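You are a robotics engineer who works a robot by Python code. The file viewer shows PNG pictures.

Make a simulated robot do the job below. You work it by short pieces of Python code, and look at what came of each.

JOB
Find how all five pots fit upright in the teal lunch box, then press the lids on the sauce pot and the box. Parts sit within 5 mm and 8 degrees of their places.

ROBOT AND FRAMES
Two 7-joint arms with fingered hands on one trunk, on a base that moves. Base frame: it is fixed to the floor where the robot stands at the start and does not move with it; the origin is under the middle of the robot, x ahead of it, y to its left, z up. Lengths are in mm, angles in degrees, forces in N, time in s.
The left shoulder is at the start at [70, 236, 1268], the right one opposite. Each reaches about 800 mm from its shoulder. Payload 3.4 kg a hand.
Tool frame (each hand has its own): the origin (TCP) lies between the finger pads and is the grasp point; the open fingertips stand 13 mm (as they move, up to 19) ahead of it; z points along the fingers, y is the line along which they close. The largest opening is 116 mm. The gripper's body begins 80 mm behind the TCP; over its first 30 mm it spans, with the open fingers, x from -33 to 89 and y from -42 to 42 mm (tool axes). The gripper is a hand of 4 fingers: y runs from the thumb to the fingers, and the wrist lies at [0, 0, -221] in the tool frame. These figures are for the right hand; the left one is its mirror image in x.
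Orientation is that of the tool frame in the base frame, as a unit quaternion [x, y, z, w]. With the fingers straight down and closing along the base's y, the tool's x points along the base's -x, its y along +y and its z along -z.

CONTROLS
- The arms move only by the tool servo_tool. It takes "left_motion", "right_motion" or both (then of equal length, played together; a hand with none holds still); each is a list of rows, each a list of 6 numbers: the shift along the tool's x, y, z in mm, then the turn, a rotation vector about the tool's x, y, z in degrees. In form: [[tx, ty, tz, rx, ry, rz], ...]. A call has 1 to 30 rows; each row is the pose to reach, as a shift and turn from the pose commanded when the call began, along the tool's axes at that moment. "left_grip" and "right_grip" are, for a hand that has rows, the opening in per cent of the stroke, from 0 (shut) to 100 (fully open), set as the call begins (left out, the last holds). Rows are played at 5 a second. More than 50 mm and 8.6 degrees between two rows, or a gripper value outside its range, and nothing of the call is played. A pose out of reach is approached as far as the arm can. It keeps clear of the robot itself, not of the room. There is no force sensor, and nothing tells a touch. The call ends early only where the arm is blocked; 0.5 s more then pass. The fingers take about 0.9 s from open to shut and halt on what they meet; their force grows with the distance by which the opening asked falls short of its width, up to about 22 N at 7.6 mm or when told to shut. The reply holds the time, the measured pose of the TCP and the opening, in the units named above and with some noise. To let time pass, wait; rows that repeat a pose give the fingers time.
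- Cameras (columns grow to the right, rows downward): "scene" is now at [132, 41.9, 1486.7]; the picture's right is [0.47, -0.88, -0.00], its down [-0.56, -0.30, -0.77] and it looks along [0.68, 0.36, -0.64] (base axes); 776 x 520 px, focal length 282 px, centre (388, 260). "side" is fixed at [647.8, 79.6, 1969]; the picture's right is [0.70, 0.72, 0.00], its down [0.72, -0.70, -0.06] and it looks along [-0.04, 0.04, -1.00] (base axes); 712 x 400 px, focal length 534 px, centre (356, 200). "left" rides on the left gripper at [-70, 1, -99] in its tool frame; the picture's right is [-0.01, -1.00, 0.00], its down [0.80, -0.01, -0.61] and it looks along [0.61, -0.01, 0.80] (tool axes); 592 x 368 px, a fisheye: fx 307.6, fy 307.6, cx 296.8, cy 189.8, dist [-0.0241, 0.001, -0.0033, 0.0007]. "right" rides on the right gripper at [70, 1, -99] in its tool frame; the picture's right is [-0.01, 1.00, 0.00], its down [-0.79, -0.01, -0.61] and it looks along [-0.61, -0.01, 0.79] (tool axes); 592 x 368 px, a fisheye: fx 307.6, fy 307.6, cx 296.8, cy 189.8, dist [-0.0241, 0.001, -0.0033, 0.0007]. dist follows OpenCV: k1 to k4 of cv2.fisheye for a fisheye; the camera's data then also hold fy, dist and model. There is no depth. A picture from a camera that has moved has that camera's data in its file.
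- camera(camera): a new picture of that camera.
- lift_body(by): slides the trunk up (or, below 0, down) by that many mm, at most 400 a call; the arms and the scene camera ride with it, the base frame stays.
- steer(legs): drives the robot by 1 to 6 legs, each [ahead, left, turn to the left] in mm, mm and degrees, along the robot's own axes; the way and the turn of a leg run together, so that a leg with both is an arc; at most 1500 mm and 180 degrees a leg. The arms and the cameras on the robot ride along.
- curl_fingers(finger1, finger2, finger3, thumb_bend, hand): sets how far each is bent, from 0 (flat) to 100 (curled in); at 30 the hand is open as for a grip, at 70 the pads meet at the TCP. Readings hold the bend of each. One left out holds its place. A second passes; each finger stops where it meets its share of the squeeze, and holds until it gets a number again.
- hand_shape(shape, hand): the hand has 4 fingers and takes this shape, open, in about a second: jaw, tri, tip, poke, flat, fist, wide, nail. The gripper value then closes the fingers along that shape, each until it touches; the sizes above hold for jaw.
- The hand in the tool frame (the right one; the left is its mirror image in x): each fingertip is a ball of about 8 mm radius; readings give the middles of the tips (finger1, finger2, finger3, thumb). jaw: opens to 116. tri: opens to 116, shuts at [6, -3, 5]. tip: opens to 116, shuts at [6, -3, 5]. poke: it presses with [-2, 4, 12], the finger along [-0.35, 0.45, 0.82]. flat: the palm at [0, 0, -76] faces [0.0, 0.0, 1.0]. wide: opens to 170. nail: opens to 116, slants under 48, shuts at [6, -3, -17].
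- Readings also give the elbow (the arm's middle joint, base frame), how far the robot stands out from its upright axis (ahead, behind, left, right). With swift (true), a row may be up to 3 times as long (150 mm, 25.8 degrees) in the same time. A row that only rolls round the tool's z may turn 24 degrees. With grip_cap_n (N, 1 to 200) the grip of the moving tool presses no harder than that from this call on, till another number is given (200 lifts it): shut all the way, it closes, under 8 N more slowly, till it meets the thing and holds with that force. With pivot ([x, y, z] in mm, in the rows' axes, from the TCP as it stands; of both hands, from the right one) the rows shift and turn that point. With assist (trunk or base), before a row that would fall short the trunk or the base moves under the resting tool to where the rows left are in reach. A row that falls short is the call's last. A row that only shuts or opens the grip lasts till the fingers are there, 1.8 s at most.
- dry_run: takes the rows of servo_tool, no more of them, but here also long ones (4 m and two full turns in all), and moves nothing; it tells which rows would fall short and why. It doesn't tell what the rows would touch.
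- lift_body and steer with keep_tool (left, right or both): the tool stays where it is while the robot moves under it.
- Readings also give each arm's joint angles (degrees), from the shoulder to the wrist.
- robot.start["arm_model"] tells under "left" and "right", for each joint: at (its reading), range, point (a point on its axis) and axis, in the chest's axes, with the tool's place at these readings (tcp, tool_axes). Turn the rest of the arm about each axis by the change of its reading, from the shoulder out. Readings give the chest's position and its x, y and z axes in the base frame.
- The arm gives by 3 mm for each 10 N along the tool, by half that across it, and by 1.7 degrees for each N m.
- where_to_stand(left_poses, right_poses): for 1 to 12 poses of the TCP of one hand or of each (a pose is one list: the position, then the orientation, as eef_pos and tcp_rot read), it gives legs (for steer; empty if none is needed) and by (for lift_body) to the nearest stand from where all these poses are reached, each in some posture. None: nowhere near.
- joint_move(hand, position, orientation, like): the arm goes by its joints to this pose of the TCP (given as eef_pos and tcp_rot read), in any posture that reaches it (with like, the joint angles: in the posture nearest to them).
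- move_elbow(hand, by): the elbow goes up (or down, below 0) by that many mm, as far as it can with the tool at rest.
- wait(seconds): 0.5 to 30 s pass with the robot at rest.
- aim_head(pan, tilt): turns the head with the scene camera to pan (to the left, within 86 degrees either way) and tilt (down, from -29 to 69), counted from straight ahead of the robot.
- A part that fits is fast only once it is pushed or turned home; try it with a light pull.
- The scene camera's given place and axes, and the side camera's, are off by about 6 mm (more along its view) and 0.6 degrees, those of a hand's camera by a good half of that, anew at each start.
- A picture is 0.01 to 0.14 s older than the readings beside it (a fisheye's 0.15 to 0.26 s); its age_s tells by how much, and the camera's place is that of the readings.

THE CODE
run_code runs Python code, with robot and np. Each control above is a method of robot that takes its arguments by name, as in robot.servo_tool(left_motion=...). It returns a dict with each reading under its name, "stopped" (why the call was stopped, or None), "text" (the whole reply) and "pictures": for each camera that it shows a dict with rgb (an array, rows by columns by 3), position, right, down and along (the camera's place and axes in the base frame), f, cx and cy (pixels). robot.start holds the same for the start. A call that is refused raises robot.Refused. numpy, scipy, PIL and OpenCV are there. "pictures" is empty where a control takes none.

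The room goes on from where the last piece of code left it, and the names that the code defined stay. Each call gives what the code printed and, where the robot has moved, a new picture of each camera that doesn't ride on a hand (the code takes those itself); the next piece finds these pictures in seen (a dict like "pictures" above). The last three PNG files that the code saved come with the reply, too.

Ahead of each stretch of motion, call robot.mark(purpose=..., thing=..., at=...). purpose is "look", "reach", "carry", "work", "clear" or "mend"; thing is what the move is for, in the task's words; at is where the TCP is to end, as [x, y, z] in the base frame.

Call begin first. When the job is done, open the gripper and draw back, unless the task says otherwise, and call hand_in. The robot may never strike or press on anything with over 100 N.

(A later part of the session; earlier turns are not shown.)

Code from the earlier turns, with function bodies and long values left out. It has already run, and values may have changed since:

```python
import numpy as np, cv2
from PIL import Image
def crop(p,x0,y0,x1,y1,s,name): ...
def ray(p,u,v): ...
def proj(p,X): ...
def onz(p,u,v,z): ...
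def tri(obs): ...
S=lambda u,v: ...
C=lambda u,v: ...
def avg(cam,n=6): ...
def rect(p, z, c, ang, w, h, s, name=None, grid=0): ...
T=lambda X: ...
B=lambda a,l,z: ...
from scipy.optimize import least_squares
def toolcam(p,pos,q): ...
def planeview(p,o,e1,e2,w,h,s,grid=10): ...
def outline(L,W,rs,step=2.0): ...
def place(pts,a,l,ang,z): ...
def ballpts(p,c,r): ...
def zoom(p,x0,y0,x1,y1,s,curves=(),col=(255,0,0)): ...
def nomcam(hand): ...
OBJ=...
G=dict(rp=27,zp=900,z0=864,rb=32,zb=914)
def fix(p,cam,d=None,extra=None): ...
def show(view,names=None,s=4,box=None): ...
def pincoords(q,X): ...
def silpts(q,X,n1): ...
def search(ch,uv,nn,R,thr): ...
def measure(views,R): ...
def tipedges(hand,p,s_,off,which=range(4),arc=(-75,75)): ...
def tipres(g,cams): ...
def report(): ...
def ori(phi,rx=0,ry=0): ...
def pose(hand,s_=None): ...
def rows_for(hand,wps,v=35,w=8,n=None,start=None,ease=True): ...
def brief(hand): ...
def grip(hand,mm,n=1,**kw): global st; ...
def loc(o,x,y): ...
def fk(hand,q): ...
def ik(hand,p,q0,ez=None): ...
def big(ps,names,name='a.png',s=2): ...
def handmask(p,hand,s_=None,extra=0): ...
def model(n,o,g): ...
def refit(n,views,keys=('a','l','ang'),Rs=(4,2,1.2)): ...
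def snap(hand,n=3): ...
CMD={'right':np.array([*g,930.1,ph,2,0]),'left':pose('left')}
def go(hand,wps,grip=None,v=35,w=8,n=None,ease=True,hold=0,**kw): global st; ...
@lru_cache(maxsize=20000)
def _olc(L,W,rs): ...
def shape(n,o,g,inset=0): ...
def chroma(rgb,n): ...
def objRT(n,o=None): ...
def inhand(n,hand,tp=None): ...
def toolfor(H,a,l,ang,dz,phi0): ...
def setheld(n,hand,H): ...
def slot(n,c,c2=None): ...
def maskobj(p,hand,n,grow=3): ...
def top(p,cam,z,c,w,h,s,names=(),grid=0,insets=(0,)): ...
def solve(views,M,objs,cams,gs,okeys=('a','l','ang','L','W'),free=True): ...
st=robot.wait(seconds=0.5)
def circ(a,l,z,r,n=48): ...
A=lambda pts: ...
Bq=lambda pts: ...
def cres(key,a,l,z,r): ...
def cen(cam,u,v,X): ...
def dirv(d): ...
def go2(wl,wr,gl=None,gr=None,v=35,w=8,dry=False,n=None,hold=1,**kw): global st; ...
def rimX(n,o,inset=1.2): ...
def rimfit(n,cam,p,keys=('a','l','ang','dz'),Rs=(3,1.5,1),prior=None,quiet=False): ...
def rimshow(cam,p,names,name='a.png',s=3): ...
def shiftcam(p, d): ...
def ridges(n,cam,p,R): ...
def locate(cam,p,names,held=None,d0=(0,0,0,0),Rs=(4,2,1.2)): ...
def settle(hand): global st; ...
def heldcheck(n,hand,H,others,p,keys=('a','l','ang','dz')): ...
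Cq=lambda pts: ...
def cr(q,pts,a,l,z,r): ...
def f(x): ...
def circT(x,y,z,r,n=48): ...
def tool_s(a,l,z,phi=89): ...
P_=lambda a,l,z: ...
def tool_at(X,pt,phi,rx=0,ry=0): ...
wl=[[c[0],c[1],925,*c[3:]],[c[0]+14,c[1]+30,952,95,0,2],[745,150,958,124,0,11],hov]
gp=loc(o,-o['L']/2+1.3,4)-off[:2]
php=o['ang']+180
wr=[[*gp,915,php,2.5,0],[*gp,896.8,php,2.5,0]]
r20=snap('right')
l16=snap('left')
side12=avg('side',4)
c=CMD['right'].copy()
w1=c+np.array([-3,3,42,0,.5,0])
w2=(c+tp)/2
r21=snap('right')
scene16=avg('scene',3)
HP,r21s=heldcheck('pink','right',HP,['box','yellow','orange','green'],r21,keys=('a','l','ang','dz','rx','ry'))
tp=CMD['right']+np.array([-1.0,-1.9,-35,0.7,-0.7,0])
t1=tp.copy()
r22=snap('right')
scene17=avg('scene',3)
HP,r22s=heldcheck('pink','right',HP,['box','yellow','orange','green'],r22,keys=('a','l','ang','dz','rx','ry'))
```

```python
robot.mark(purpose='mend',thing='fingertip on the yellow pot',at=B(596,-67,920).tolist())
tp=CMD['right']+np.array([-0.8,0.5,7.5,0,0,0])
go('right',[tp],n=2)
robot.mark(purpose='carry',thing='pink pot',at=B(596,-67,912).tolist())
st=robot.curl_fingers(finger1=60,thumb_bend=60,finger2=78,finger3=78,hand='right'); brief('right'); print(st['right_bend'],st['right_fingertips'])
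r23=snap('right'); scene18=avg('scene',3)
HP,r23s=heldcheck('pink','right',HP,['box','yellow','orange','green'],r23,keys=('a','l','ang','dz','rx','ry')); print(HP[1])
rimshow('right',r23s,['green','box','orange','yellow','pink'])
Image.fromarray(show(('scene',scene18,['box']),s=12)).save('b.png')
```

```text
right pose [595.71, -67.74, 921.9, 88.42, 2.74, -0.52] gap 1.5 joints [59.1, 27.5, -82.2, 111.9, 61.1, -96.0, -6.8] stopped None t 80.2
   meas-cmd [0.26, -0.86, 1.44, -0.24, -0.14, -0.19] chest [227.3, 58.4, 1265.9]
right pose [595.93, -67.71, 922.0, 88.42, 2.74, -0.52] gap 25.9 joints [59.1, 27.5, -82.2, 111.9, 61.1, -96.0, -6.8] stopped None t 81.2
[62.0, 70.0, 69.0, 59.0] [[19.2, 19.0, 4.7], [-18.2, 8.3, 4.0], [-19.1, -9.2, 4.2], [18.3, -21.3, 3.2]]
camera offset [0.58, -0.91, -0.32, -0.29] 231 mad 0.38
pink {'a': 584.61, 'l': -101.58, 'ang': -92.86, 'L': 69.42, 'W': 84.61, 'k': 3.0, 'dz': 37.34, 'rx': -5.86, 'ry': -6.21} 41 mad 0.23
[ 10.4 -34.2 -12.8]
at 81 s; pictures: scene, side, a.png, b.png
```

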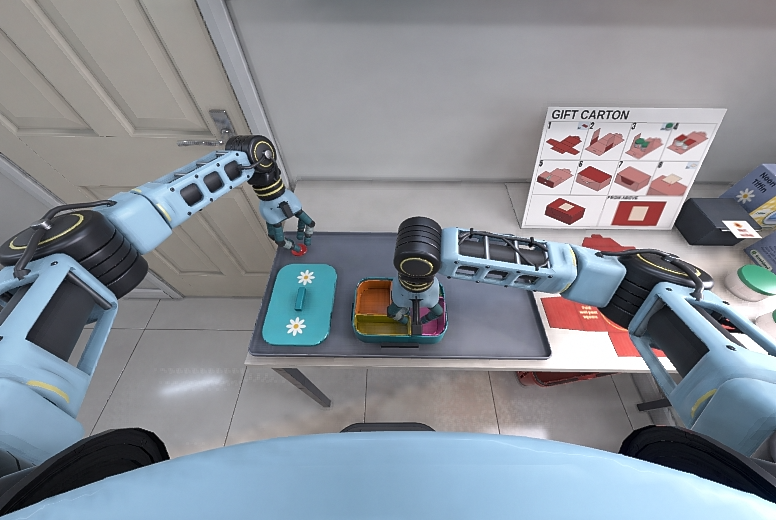

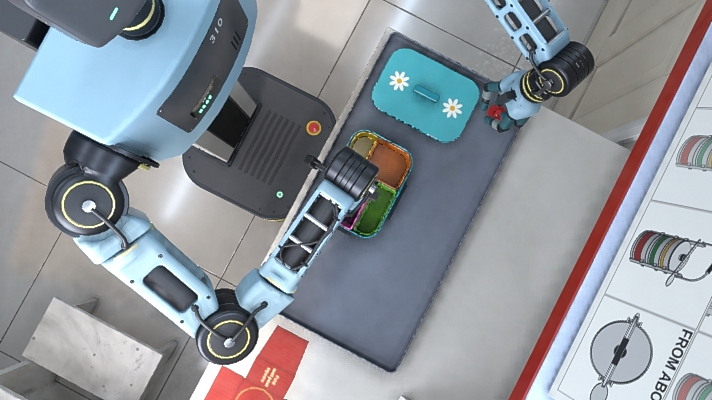

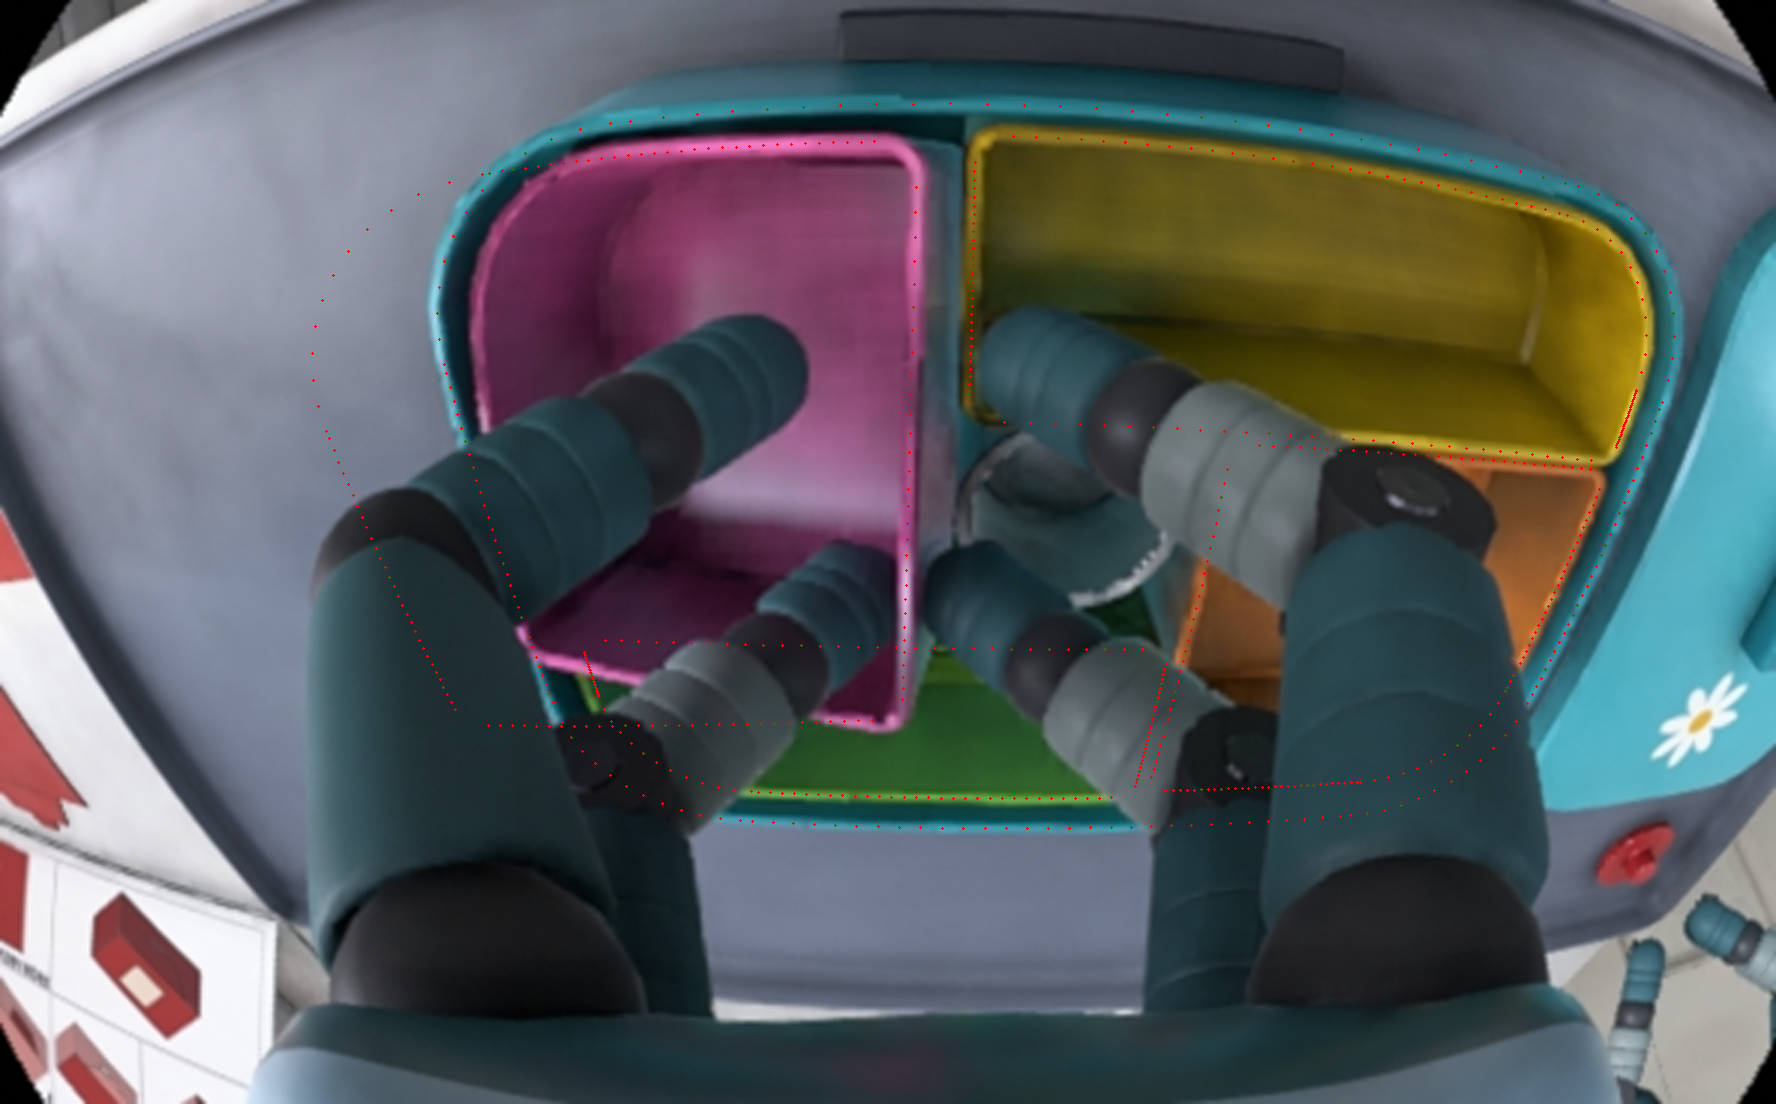

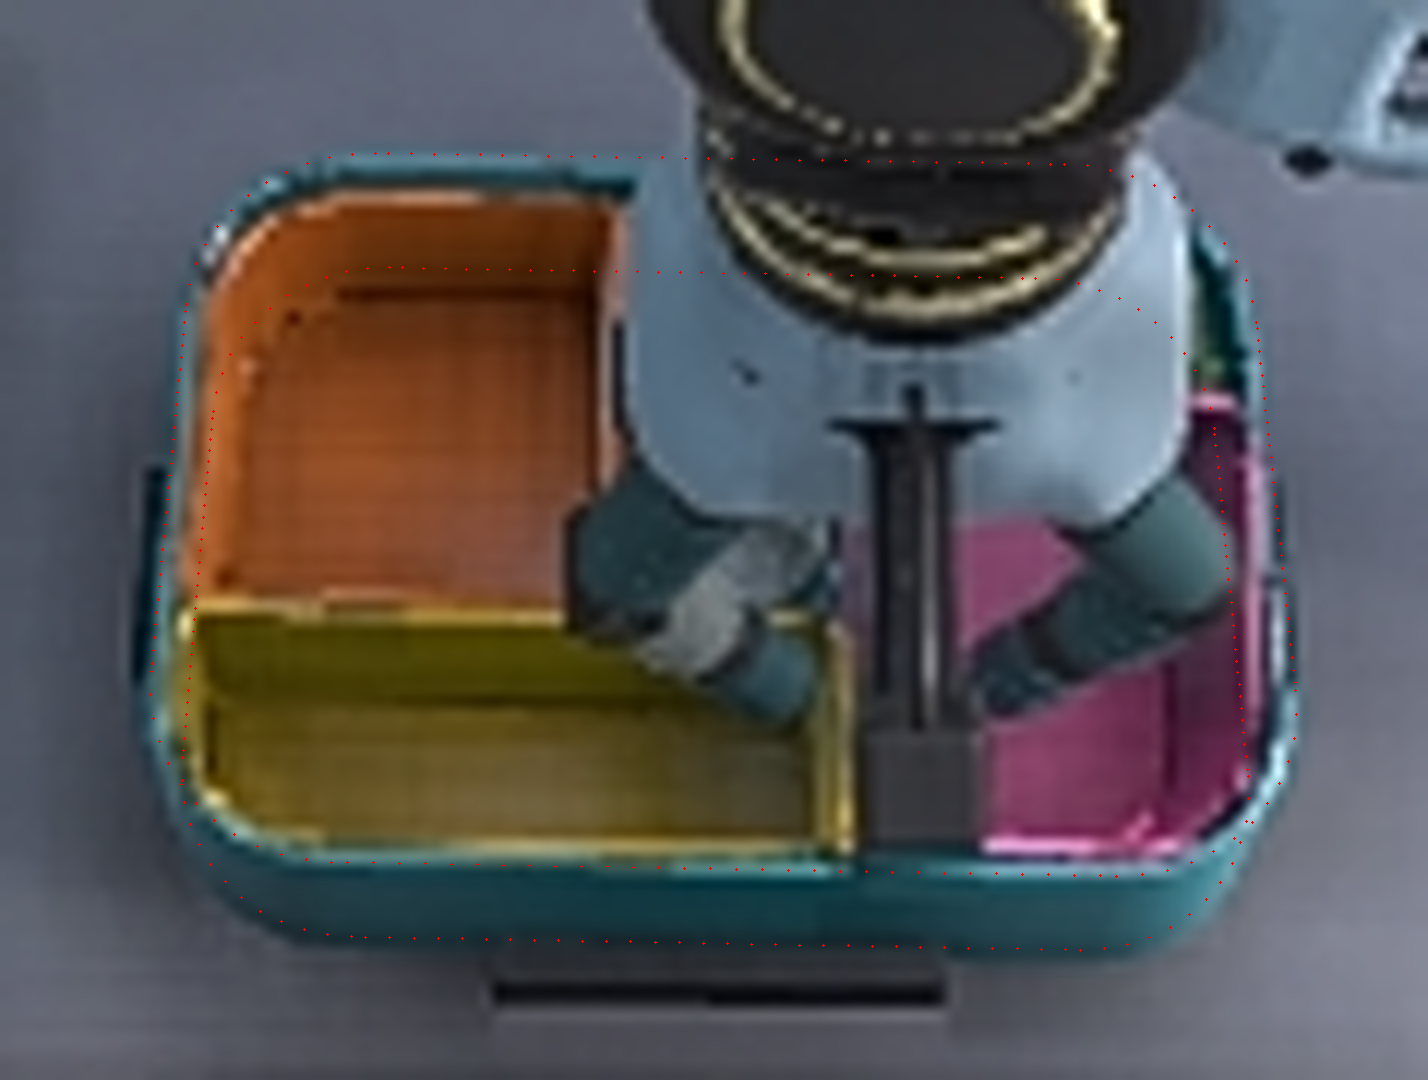

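```python
q=fix(r23s,'right'); pts=np.array([(915,170),(918,250),(912,400),(908,520),(903,690),(860,142),(750,140),(640,150),(550,175),(500,225),(478,300),(483,410),(525,645),(570,663),(620,678),(850,722),(895,722)])/3-.33
def f(x):
    o=dict(OBJ['pink']); o.update(zip(('a','l','ang','dz','rx','ry'),x)); uv=proj(q,rimX('pink',o)[0]); a=uv; b=np.roll(uv,-1,0); out=[]
    for p_ in pts:
        t=np.clip(((p_-a)*(b-a)).sum(1)/((b-a)**2).sum(1),0,1); out.append(np.linalg.norm(a+t[:,None]*(b-a)-p_,axis=1).min())
    return np.array(out)
s=least_squares(f,[590,-101,-91,12,6,12]); print(s.x,s.fun); OBJ['pink'].update(zip(('a','l','ang','dz','rx','ry'),s.x))
rimfit('pink','right',r23s,keys=('a','l','ang','dz','rx','ry'),Rs=(1.5,1))
R,X=objRT('pink'); o=OBJ['pink']; H=G['zp']-G['z0']
for nm,(sx,sy) in dict(leftback=(-1,1),leftfront=(-1,-1),rightback=(1,1),rightfront=(.77,-.8)).items():
    print(nm,T(X+R@[sx*o['L']/2,sy*o['W']/2,0]),T(X+R@[sx*(o['L']/2-1.5),sy*(o['W']/2-1.5),-H]))
tpm=pose('right'); print([T(B(*tpm[:3])+ori(*tpm[3:])@np.array(t))+[.6,-.9,-.3] for t in st['right_fingertips']])
Image.fromarray(zoom(r23,120,10,420,300,5,[proj(q,model('pink',o,G)[0])])).save('a.png')
r24=snap('right'); print(np.abs(r24['rgb'].astype(int)-r23['rgb']).mean())
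```

```text
[ 590.3 -101.2  -91.9   14.1   11.1   12.4] [0.8 0.1 0.5 0.5 0.2 0.2 0.7 1.  0.7 0.3 0.3 0.6 1.  1.4 0.2 1.  1.8]
pink {'a': 590.95, 'l': -101.86, 'ang': -91.98, 'L': 69.42, 'W': 84.61, 'k': 3.0, 'dz': 12.36, 'rx': 11.71, 'ry': 11.31} 70 mad 0.12
leftback [632.8 -70.1 927.1] [638.5 -65.  893.2]
leftfront [550.1 -65.5 910. ] [558.7 -60.6 876.7]
rightback [ 631.8 -138.2  913.6] [ 637.6 -130.1  880.3]
rightfront [ 557.5 -126.2  899.8] [ 565.9 -118.7  866.9]
[array([577.9, -49.3, 915.9]), array([615. , -61. , 917.5]), array([615.4, -78.5, 918.1]), array([577.7, -89.5, 919.4])]
0.6326946851743047
at 81 s; pictures: a.png
```

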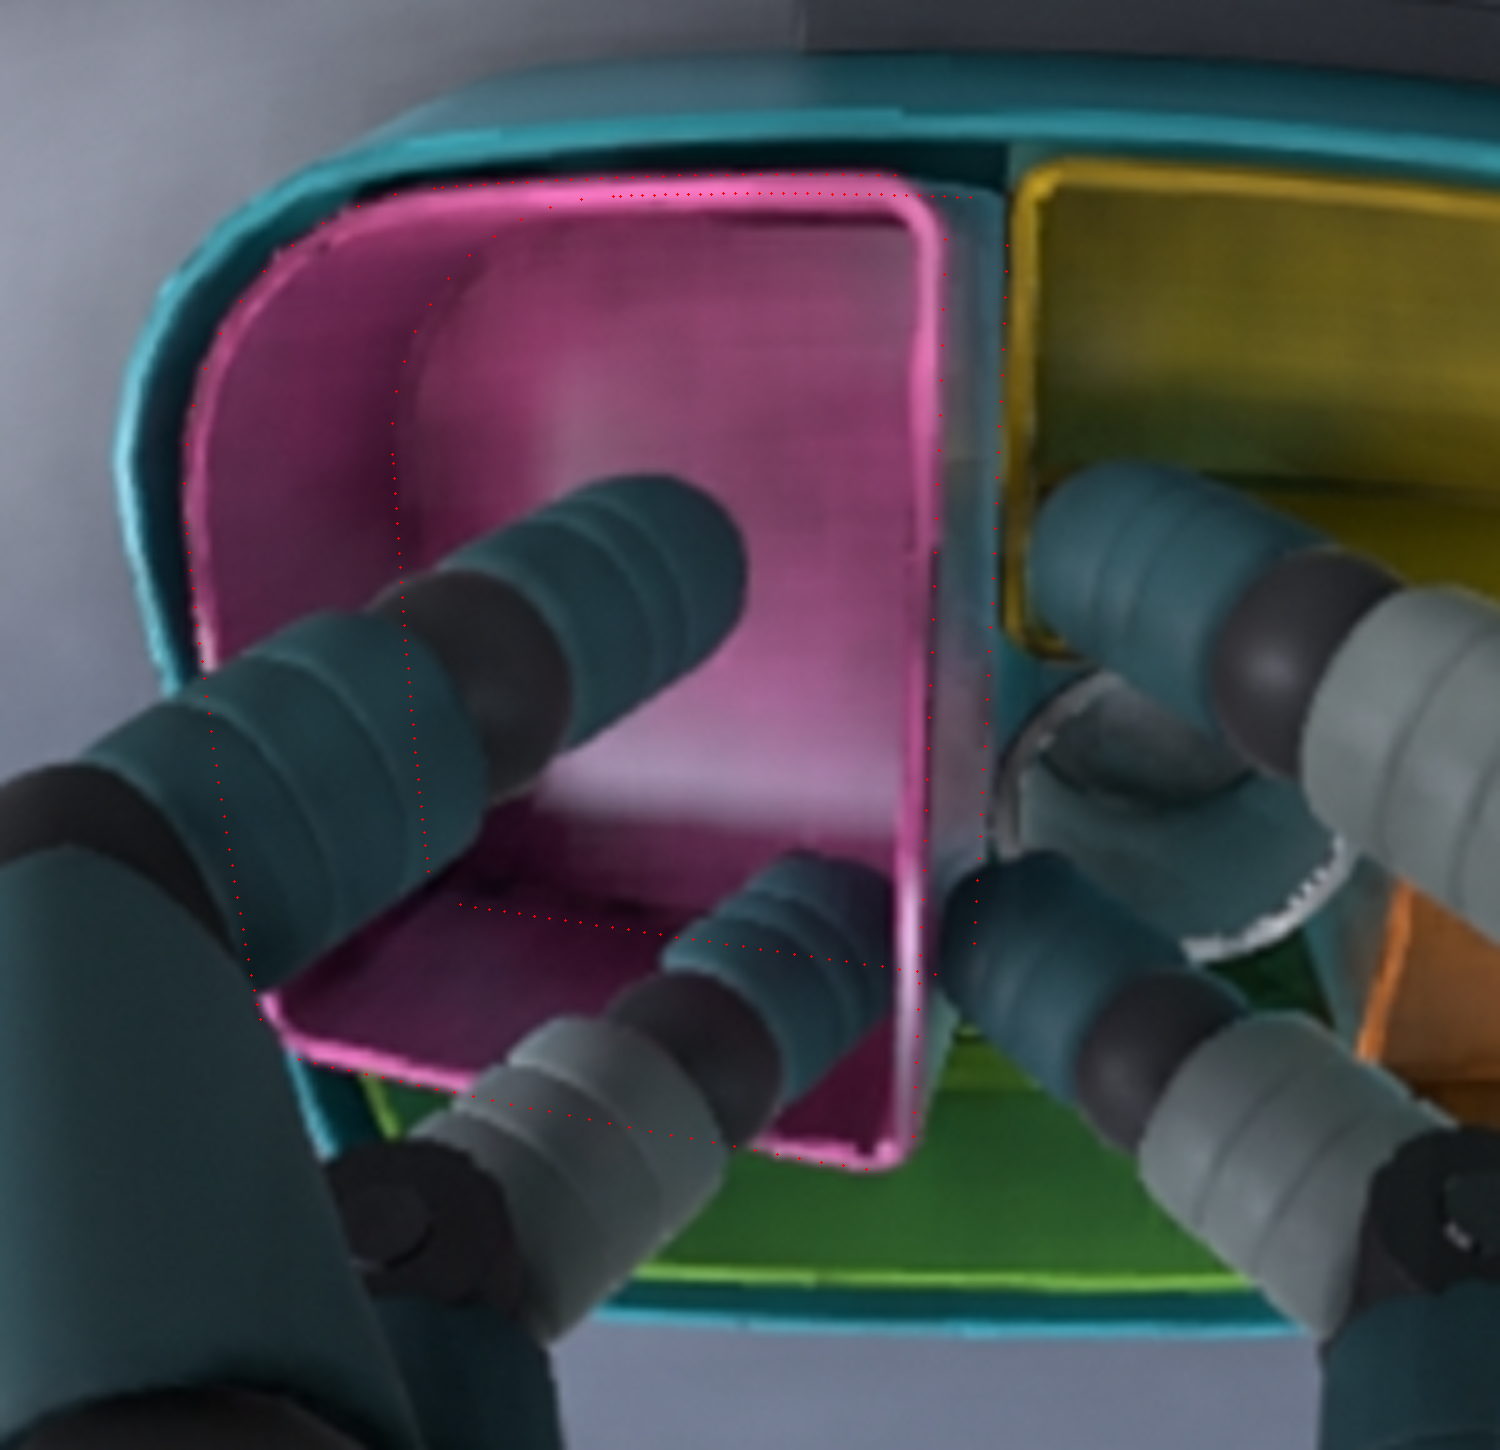

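```python
tp=CMD['right']+np.array([0.6,2.8,-11.5,0.3,0,0])
go('right',[tp],v=3,hold=3)
r24=snap('right'); scene19=avg('scene',3); print(st['right_fingertips'])
OBJ['pink'].update(dz=8,rx=6,ry=6,a=591,l=-101)
d=locate('right',r24,['box','yellow','orange','green'],'pink'); r24s=shiftcam(r24,d)
rimfit('pink','right',r24s,keys=('a','l','ang','dz','rx','ry'))
rimshow('right',r24s,['green','box','orange','yellow','pink'])
```

```text
right pose [594.99, -64.23, 910.4, 89.01, 2.84, -0.37] gap 26.6 joints [59.2, 26.7, -84.3, 110.1, 60.4, -93.9, -7.2] stopped None t 83.0
   meas-cmd [-1.06, -0.15, 1.44, 0.05, -0.04, -0.05] chest [227.8, 58.4, 1268.4]
[[19.0, 20.2, 5.5], [-18.2, 8.3, 4.0], [-19.1, -9.2, 4.2], [18.3, -21.3, 3.2]]
camera offset [1.39, -2.48, -1.69, 0.05] 254 mad 0.37
pink {'a': 592.53, 'l': -98.71, 'ang': -90.16, 'L': 69.42, 'W': 84.61, 'k': 3.0, 'dz': 6.87, 'rx': 4.25, 'ry': 4.15} 74 mad 0.13
at 83 s; pictures: scene, side, a.png
```

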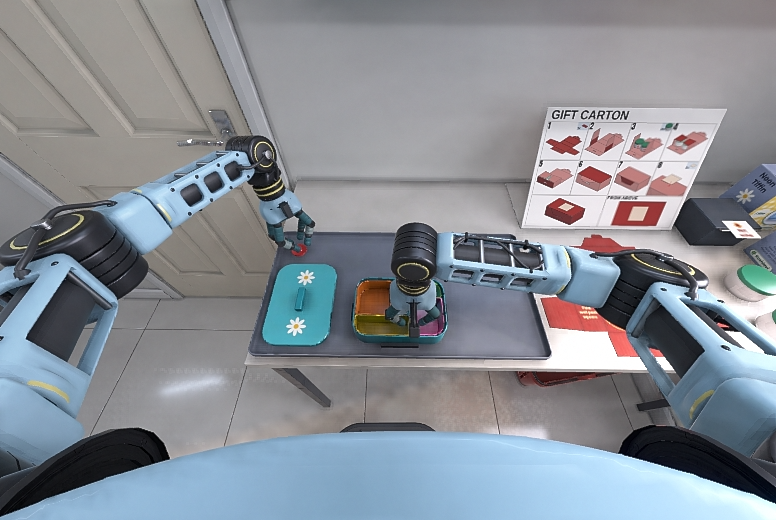

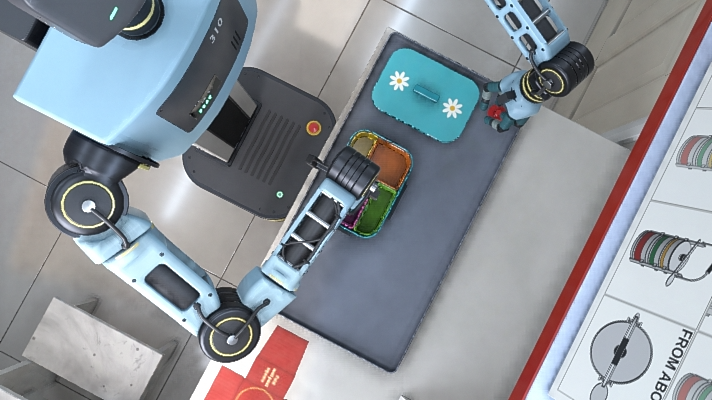

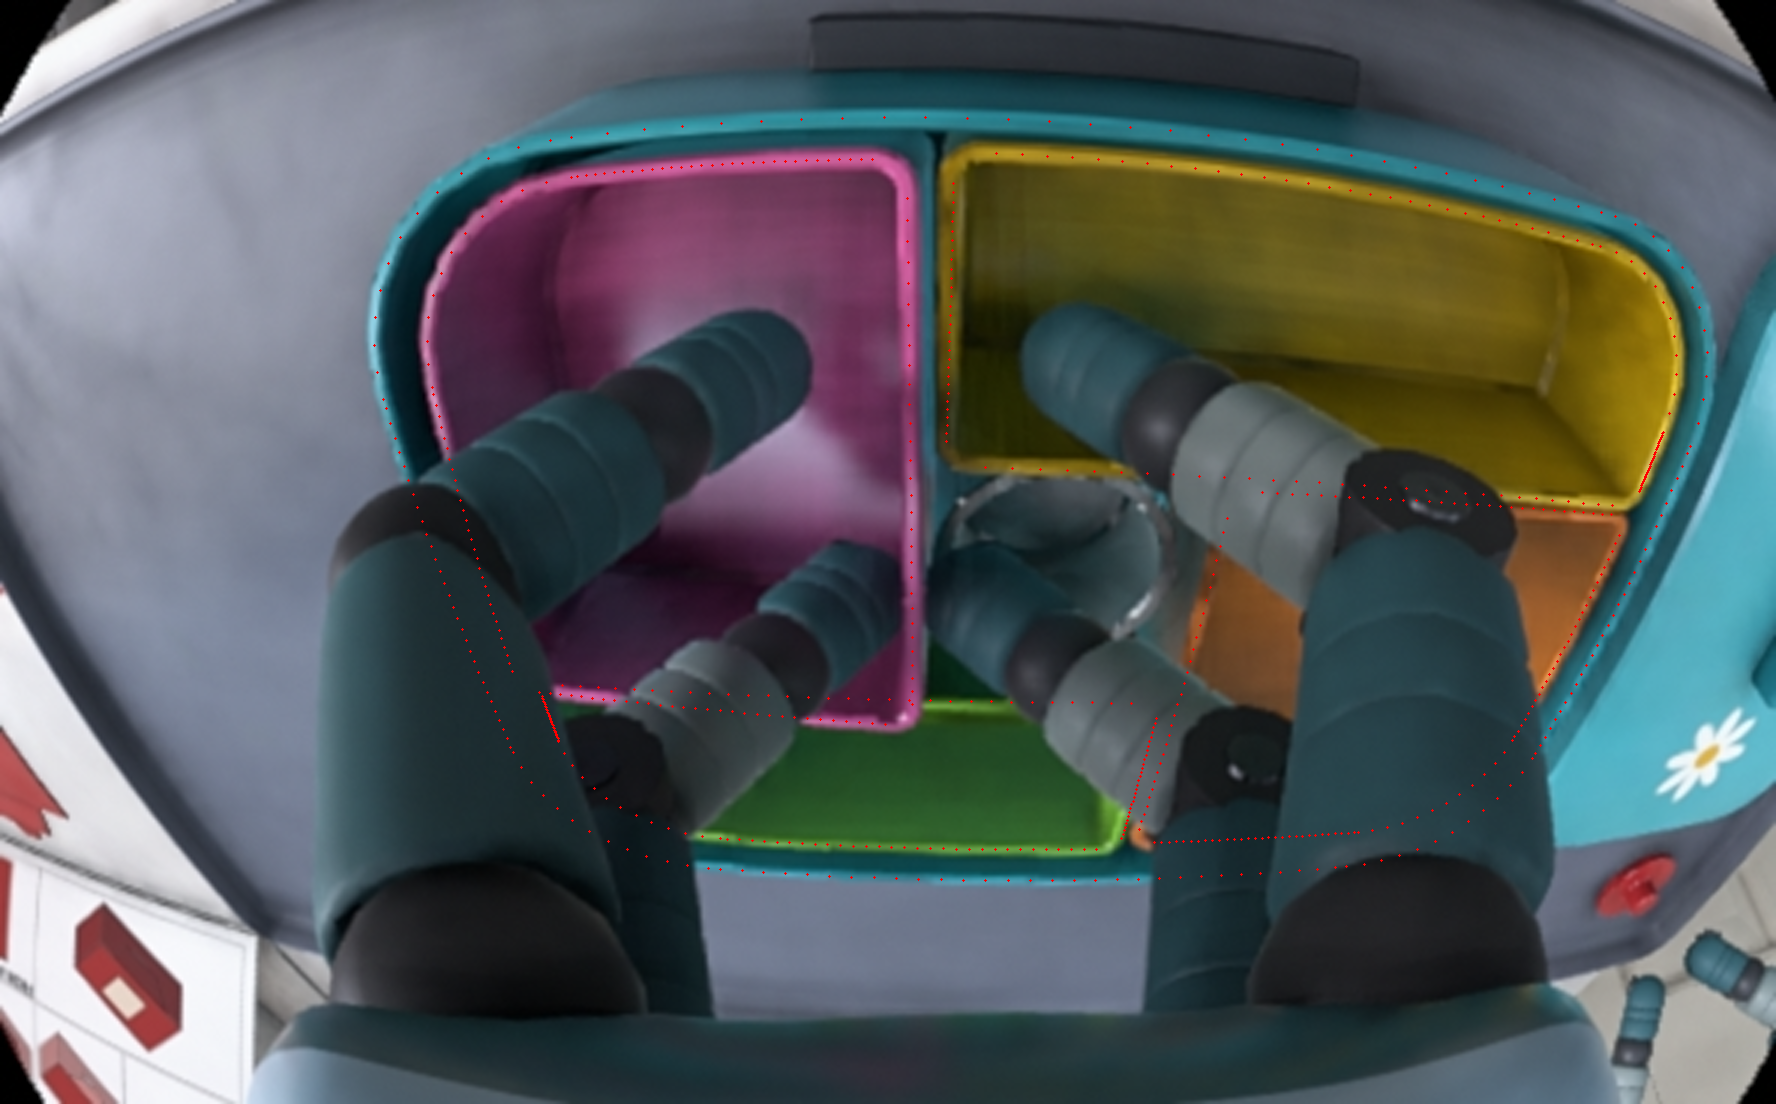

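```python
robot.mark(purpose='clear',thing='pink pot',at=B(600,-70,940).tolist())
grip('right',22)
r25=snap('right')
d=locate('right',r25,['box','yellow','orange','green'],'pink'); r25s=shiftcam(r25,d)
OBJ['pink'].update(dz=3,rx=0,ry=0,a=592,l=-99)
rimfit('pink','right',r25s,keys=('a','l','ang','dz','rx','ry'))
rimshow('right',r25s,['green','box','orange','yellow','pink'])
l17=snap('left'); Image.fromarray(zoom(l17,245,10,355,110,11)).save('b.png')
```

```text
right pose [594.99, -64.23, 910.4, 89.01, 2.73, -0.39] gap 16.7 joints [59.2, 26.7, -84.3, 110.1, 60.4, -93.9, -7.2] stopped None t 83.8
[[19.0, 20.2, 5.5], [-19.5, 9.4, 4.0], [-19.2, -9.9, 5.0], [17.9, -16.9, 3.2]] [62.0, 70.0, 69.0, 63.0]
camera offset [1.43, -2.38, -1.61, 0.05] 248 mad 0.39
pink {'a': 593.52, 'l': -99.18, 'ang': -89.6, 'L': 69.42, 'W': 84.61, 'k': 3.0, 'dz': 5.82, 'rx': 1.48, 'ry': 4.84} 73 mad 0.12
at 84 s; pictures: scene, side, a.png, b.png
```

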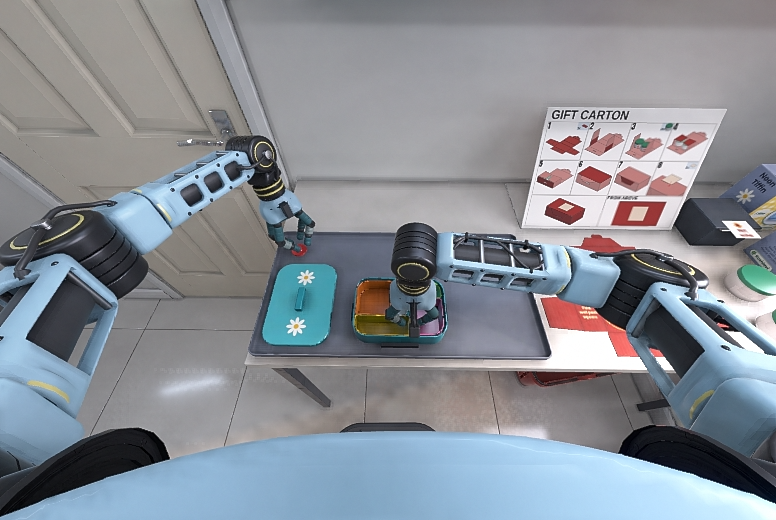

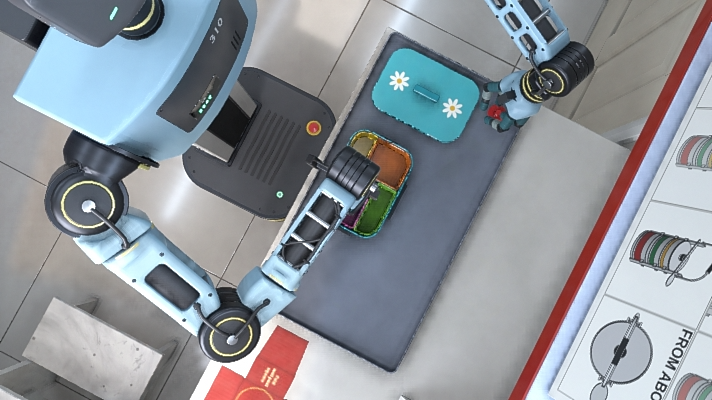

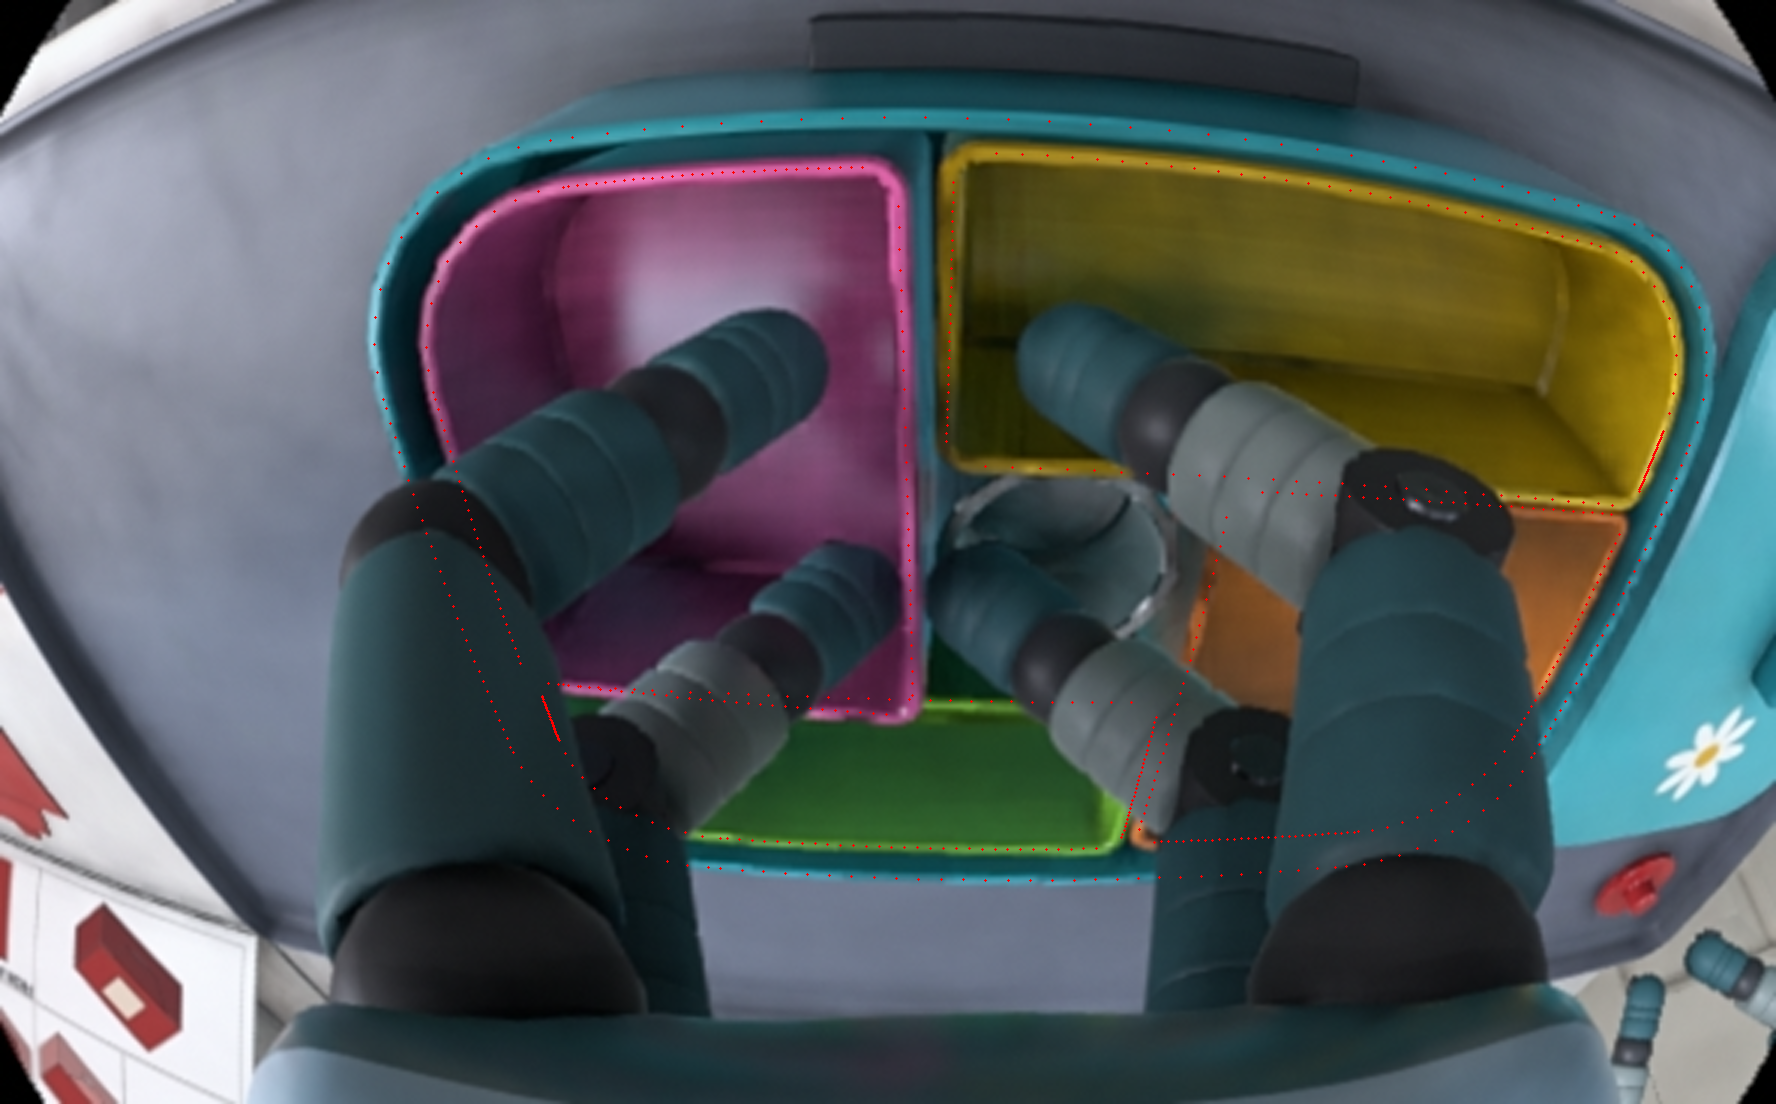

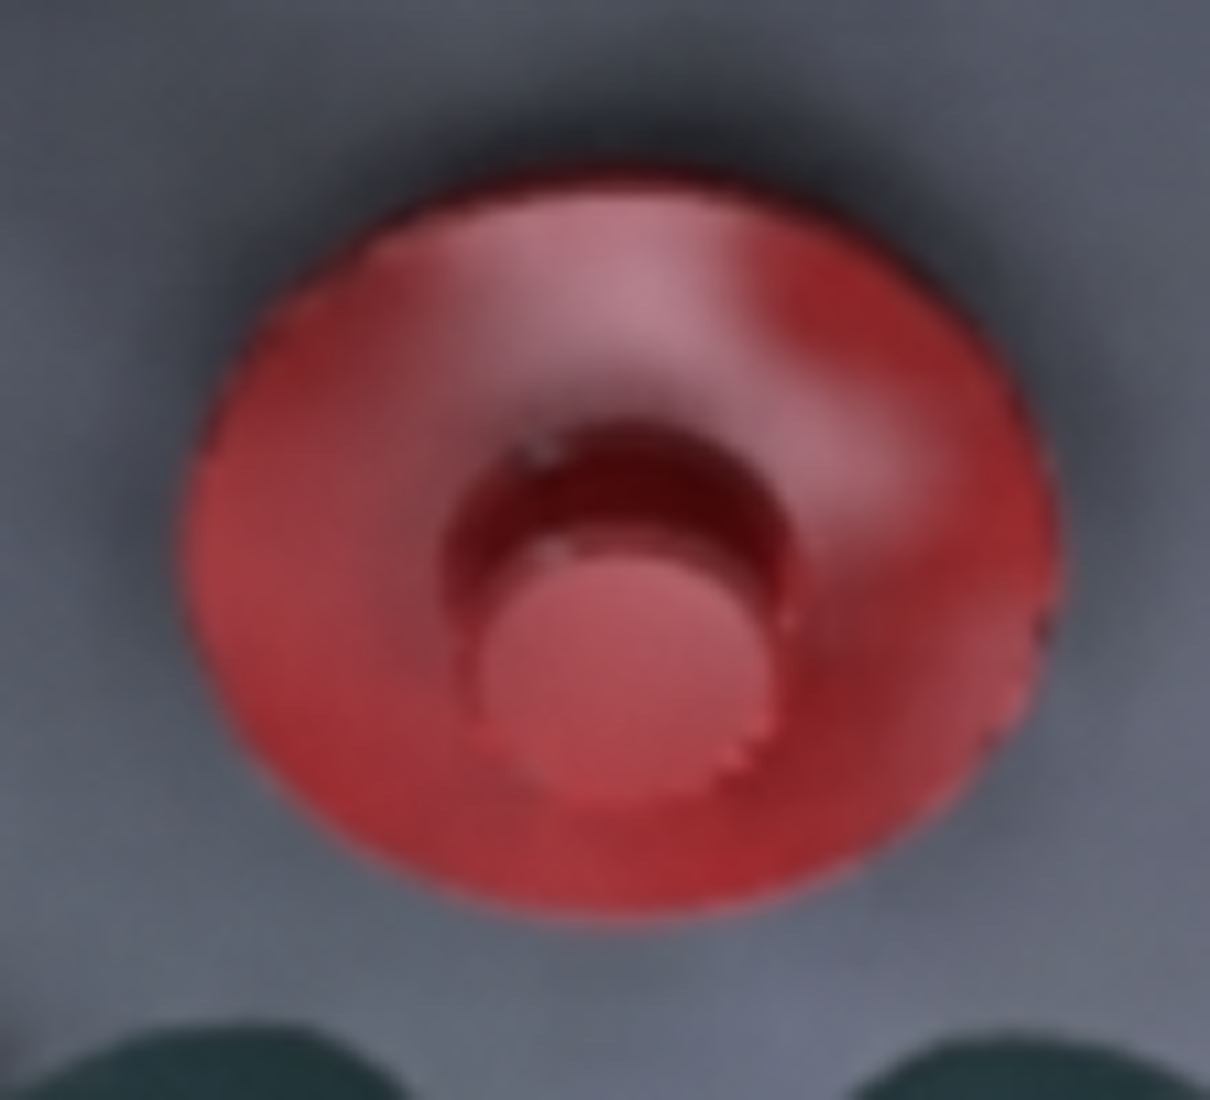

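```python
r25=settle('right'); print(st['right_fingertips'],st['right_bend'])
d=locate('right',r25,['box','yellow','orange','green'],'pink'); r25s=shiftcam(r25,d)
OBJ['pink'].update(dz=3,rx=0,ry=1,a=592,l=-99)
rimfit('pink','right',r25s,keys=('a','l','ang','dz','rx','ry'))
rimshow('right',r25s,['green','box','orange','yellow','pink'])
```

```text
right pose [594.99, -64.23, 910.4, 89.01, 2.73, -0.39] gap 16.2 joints [59.2, 26.7, -84.3, 110.1, 60.4, -93.9, -7.2] stopped None t 84.3
[[19.5, 18.6, 4.5], [-19.5, 9.4, 4.0], [-19.2, -9.9, 5.0], [17.5, -16.1, 3.0]] [62.0, 70.0, 69.0, 63.0]
camera offset [1.41, -2.13, -1.66, 0.0] 256 mad 0.3
pink {'a': 594.08, 'l': -98.69, 'ang': -91.45, 'L': 69.42, 'W': 84.61, 'k': 3.0, 'dz': 2.17, 'rx': 0.73, 'ry': -0.13} 71 mad 0.17
at 84 s; pictures: scene, side, a.png
```

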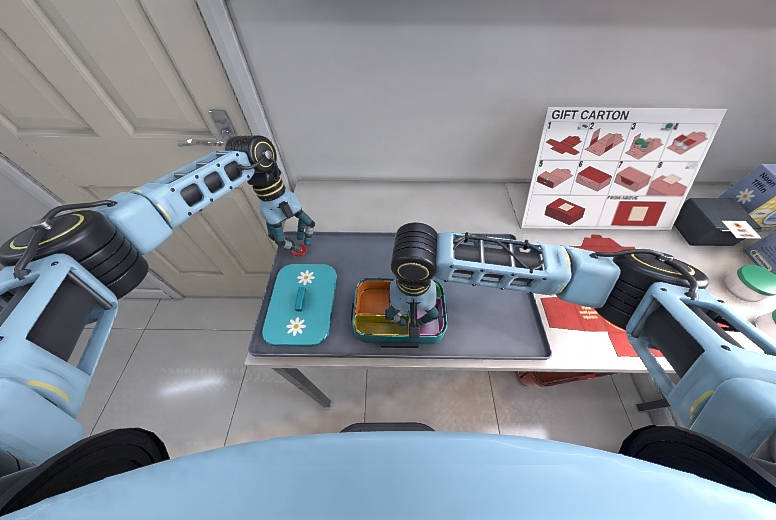

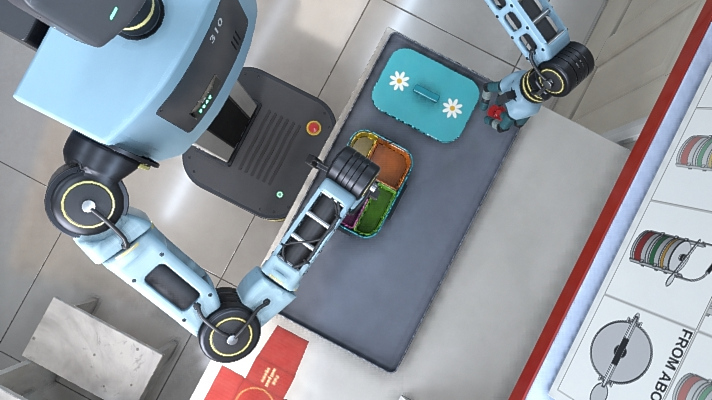

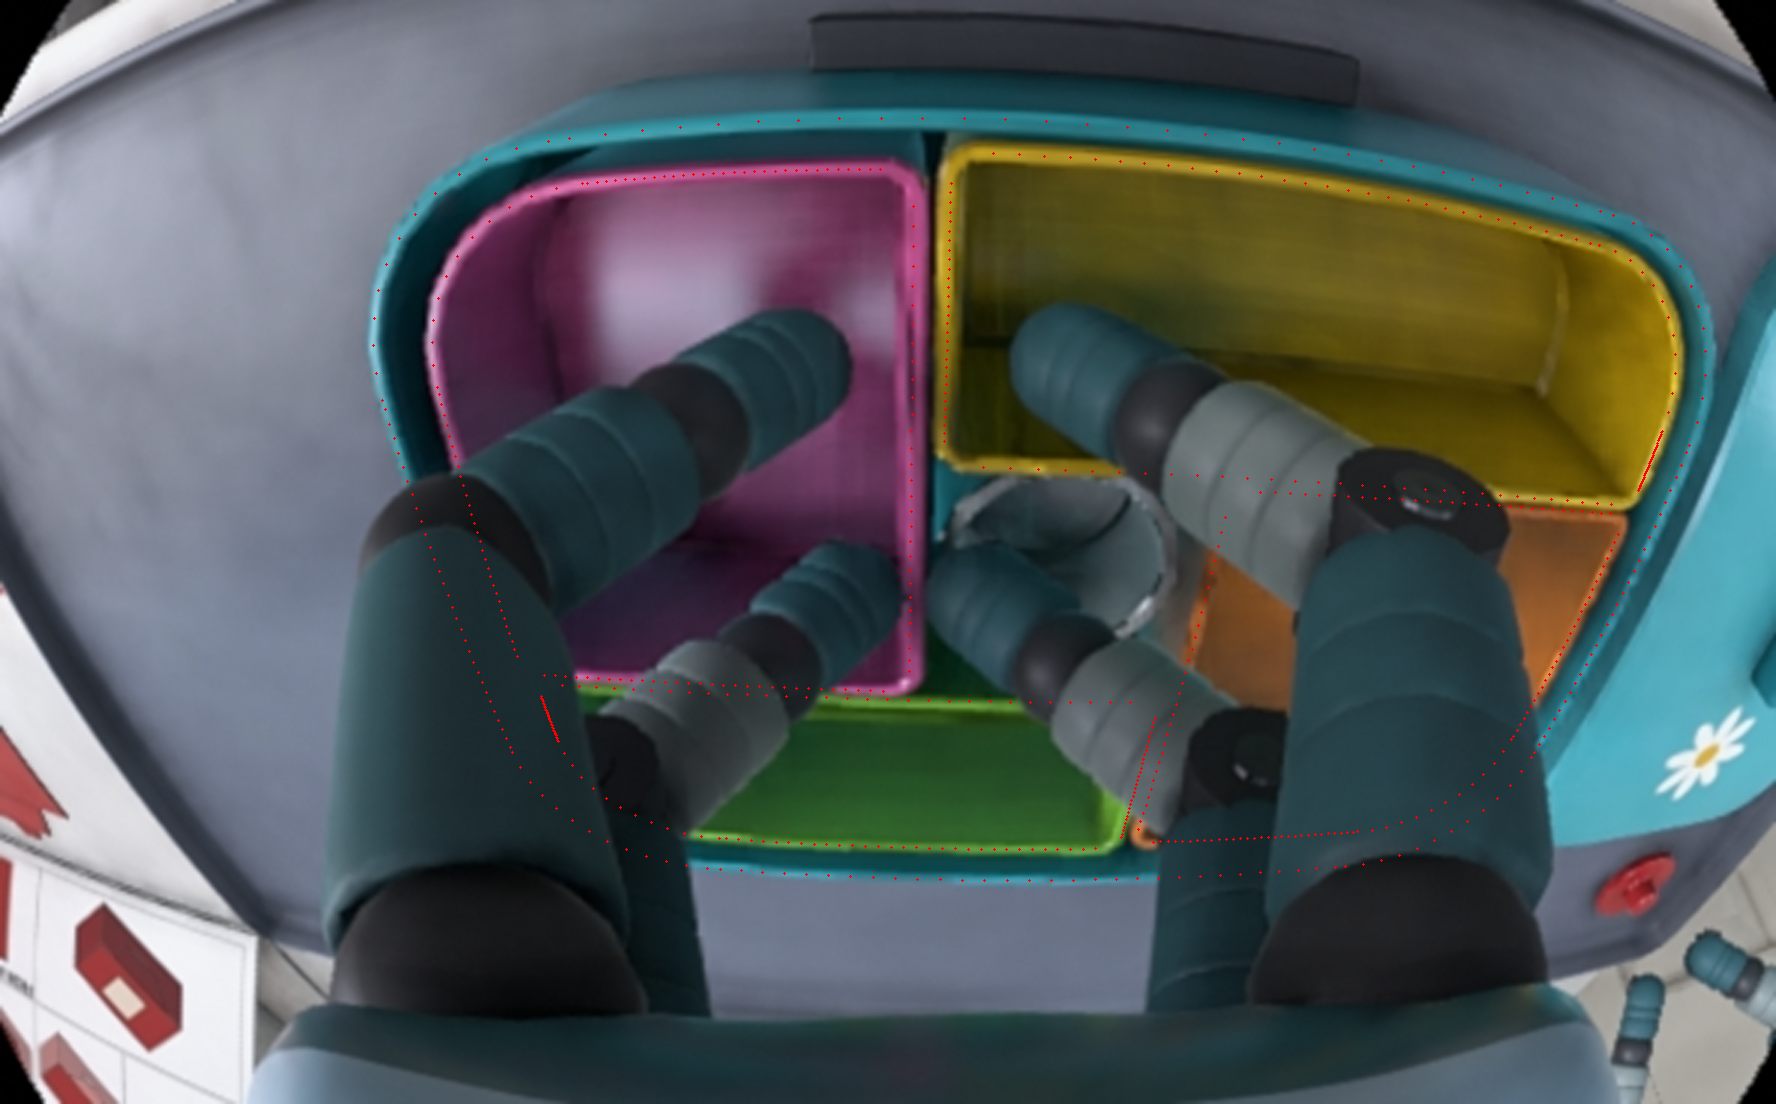

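```python
robot.mark(purpose='work',thing='pink pot into its corner',at=B(593,-66,909).tolist())
st=robot.curl_fingers(finger2=76,finger3=76,hand='right'); print(st['right_fingertips'])
go('right',[CMD['right']+np.array([-3.2,-1.3,0,0,0,0])],n=2)
robot.mark(purpose='clear',thing='pink pot',at=B(593,-66,945).tolist())
st=robot.curl_fingers(finger2=65,finger3=65,hand='right'); print(st['right_fingertips'])
r26=snap('right')
d=locate('right',r26,['box','yellow','orange','green'],'pink'); r26s=shiftcam(r26,d)
OBJ['pink'].update(a=591.5,l=-100)
rimfit('pink','right',r26s,keys=('a','l','ang','dz','rx','ry'))
for n in('yellow','orange','green'): rimfit(n,'right',r26s,keys=('a','l','ang'),Rs=(1.5,1))
for n in('yellow','orange','green','pink'): print(n,np.round(np.array([OBJ[n]['a'],OBJ[n]['l'],OBJ[n]['ang']])-slot(n,1.5),1))
rimshow('right',r26s,['green','box','orange','yellow','pink'])
```

```text
[[19.5, 18.6, 4.5], [-18.1, 6.8, 3.2], [-18.8, -8.3, 4.1], [17.5, -16.1, 3.0]]
right pose [592.96, -65.55, 909.9, 89.01, 2.74, -0.5] gap 20.3 joints [59.0, 27.3, -84.4, 111.0, 60.3, -93.9, -6.9] stopped None t 86.0
   meas-cmd [0.12, -0.17, 0.94, 0.05, -0.13, -0.18] chest [227.8, 58.4, 1268.4]
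[[19.5, 18.6, 4.5], [-19.0, 14.7, 4.4], [-19.3, -16.0, 3.5], [17.5, -16.1, 3.0]]
camera offset [1.82, 0.23, -1.08, -0.09] 273 mad 0.38
pink {'a': 591.45, 'l': -100.11, 'ang': -91.53, 'L': 69.42, 'W': 84.61, 'k': 3.0, 'dz': 1.86, 'rx': 1.03, 'ry': -1.04} 76 mad 0.28
yellow {'a': 573.76, 'l': -1.85, 'ang': 88.71, 'L': 119.52, 'W': 44.31, 'k': 0.0, 'dz': 3.0, 'rx': 0.0, 'ry': 0.0} 114 mad 0.13
orange {'a': 639.51, 'l': 16.74, 'ang': 89.31, 'L': 79.24, 'W': 84.35, 'k': 3.0, 'dz': 3.0, 'rx': 0.0, 'ry': 0.0} 23 mad 0.1
green {'a': 658.04, 'l': -79.11, 'ang': -91.15, 'L': 108.79, 'W': 44.53, 'k': 0.0, 'dz': 2.99, 'rx': 0.0, 'ry': 0.0} 49 mad 0.22
yellow [ 1.3  1.5 -0.3]
orange [-0.4  1.   0.3]
green [-0.1  2.8 -0.2]
pink [ 0.5  0.3 -0.6]
at 87 s; pictures: scene, side, a.png
```

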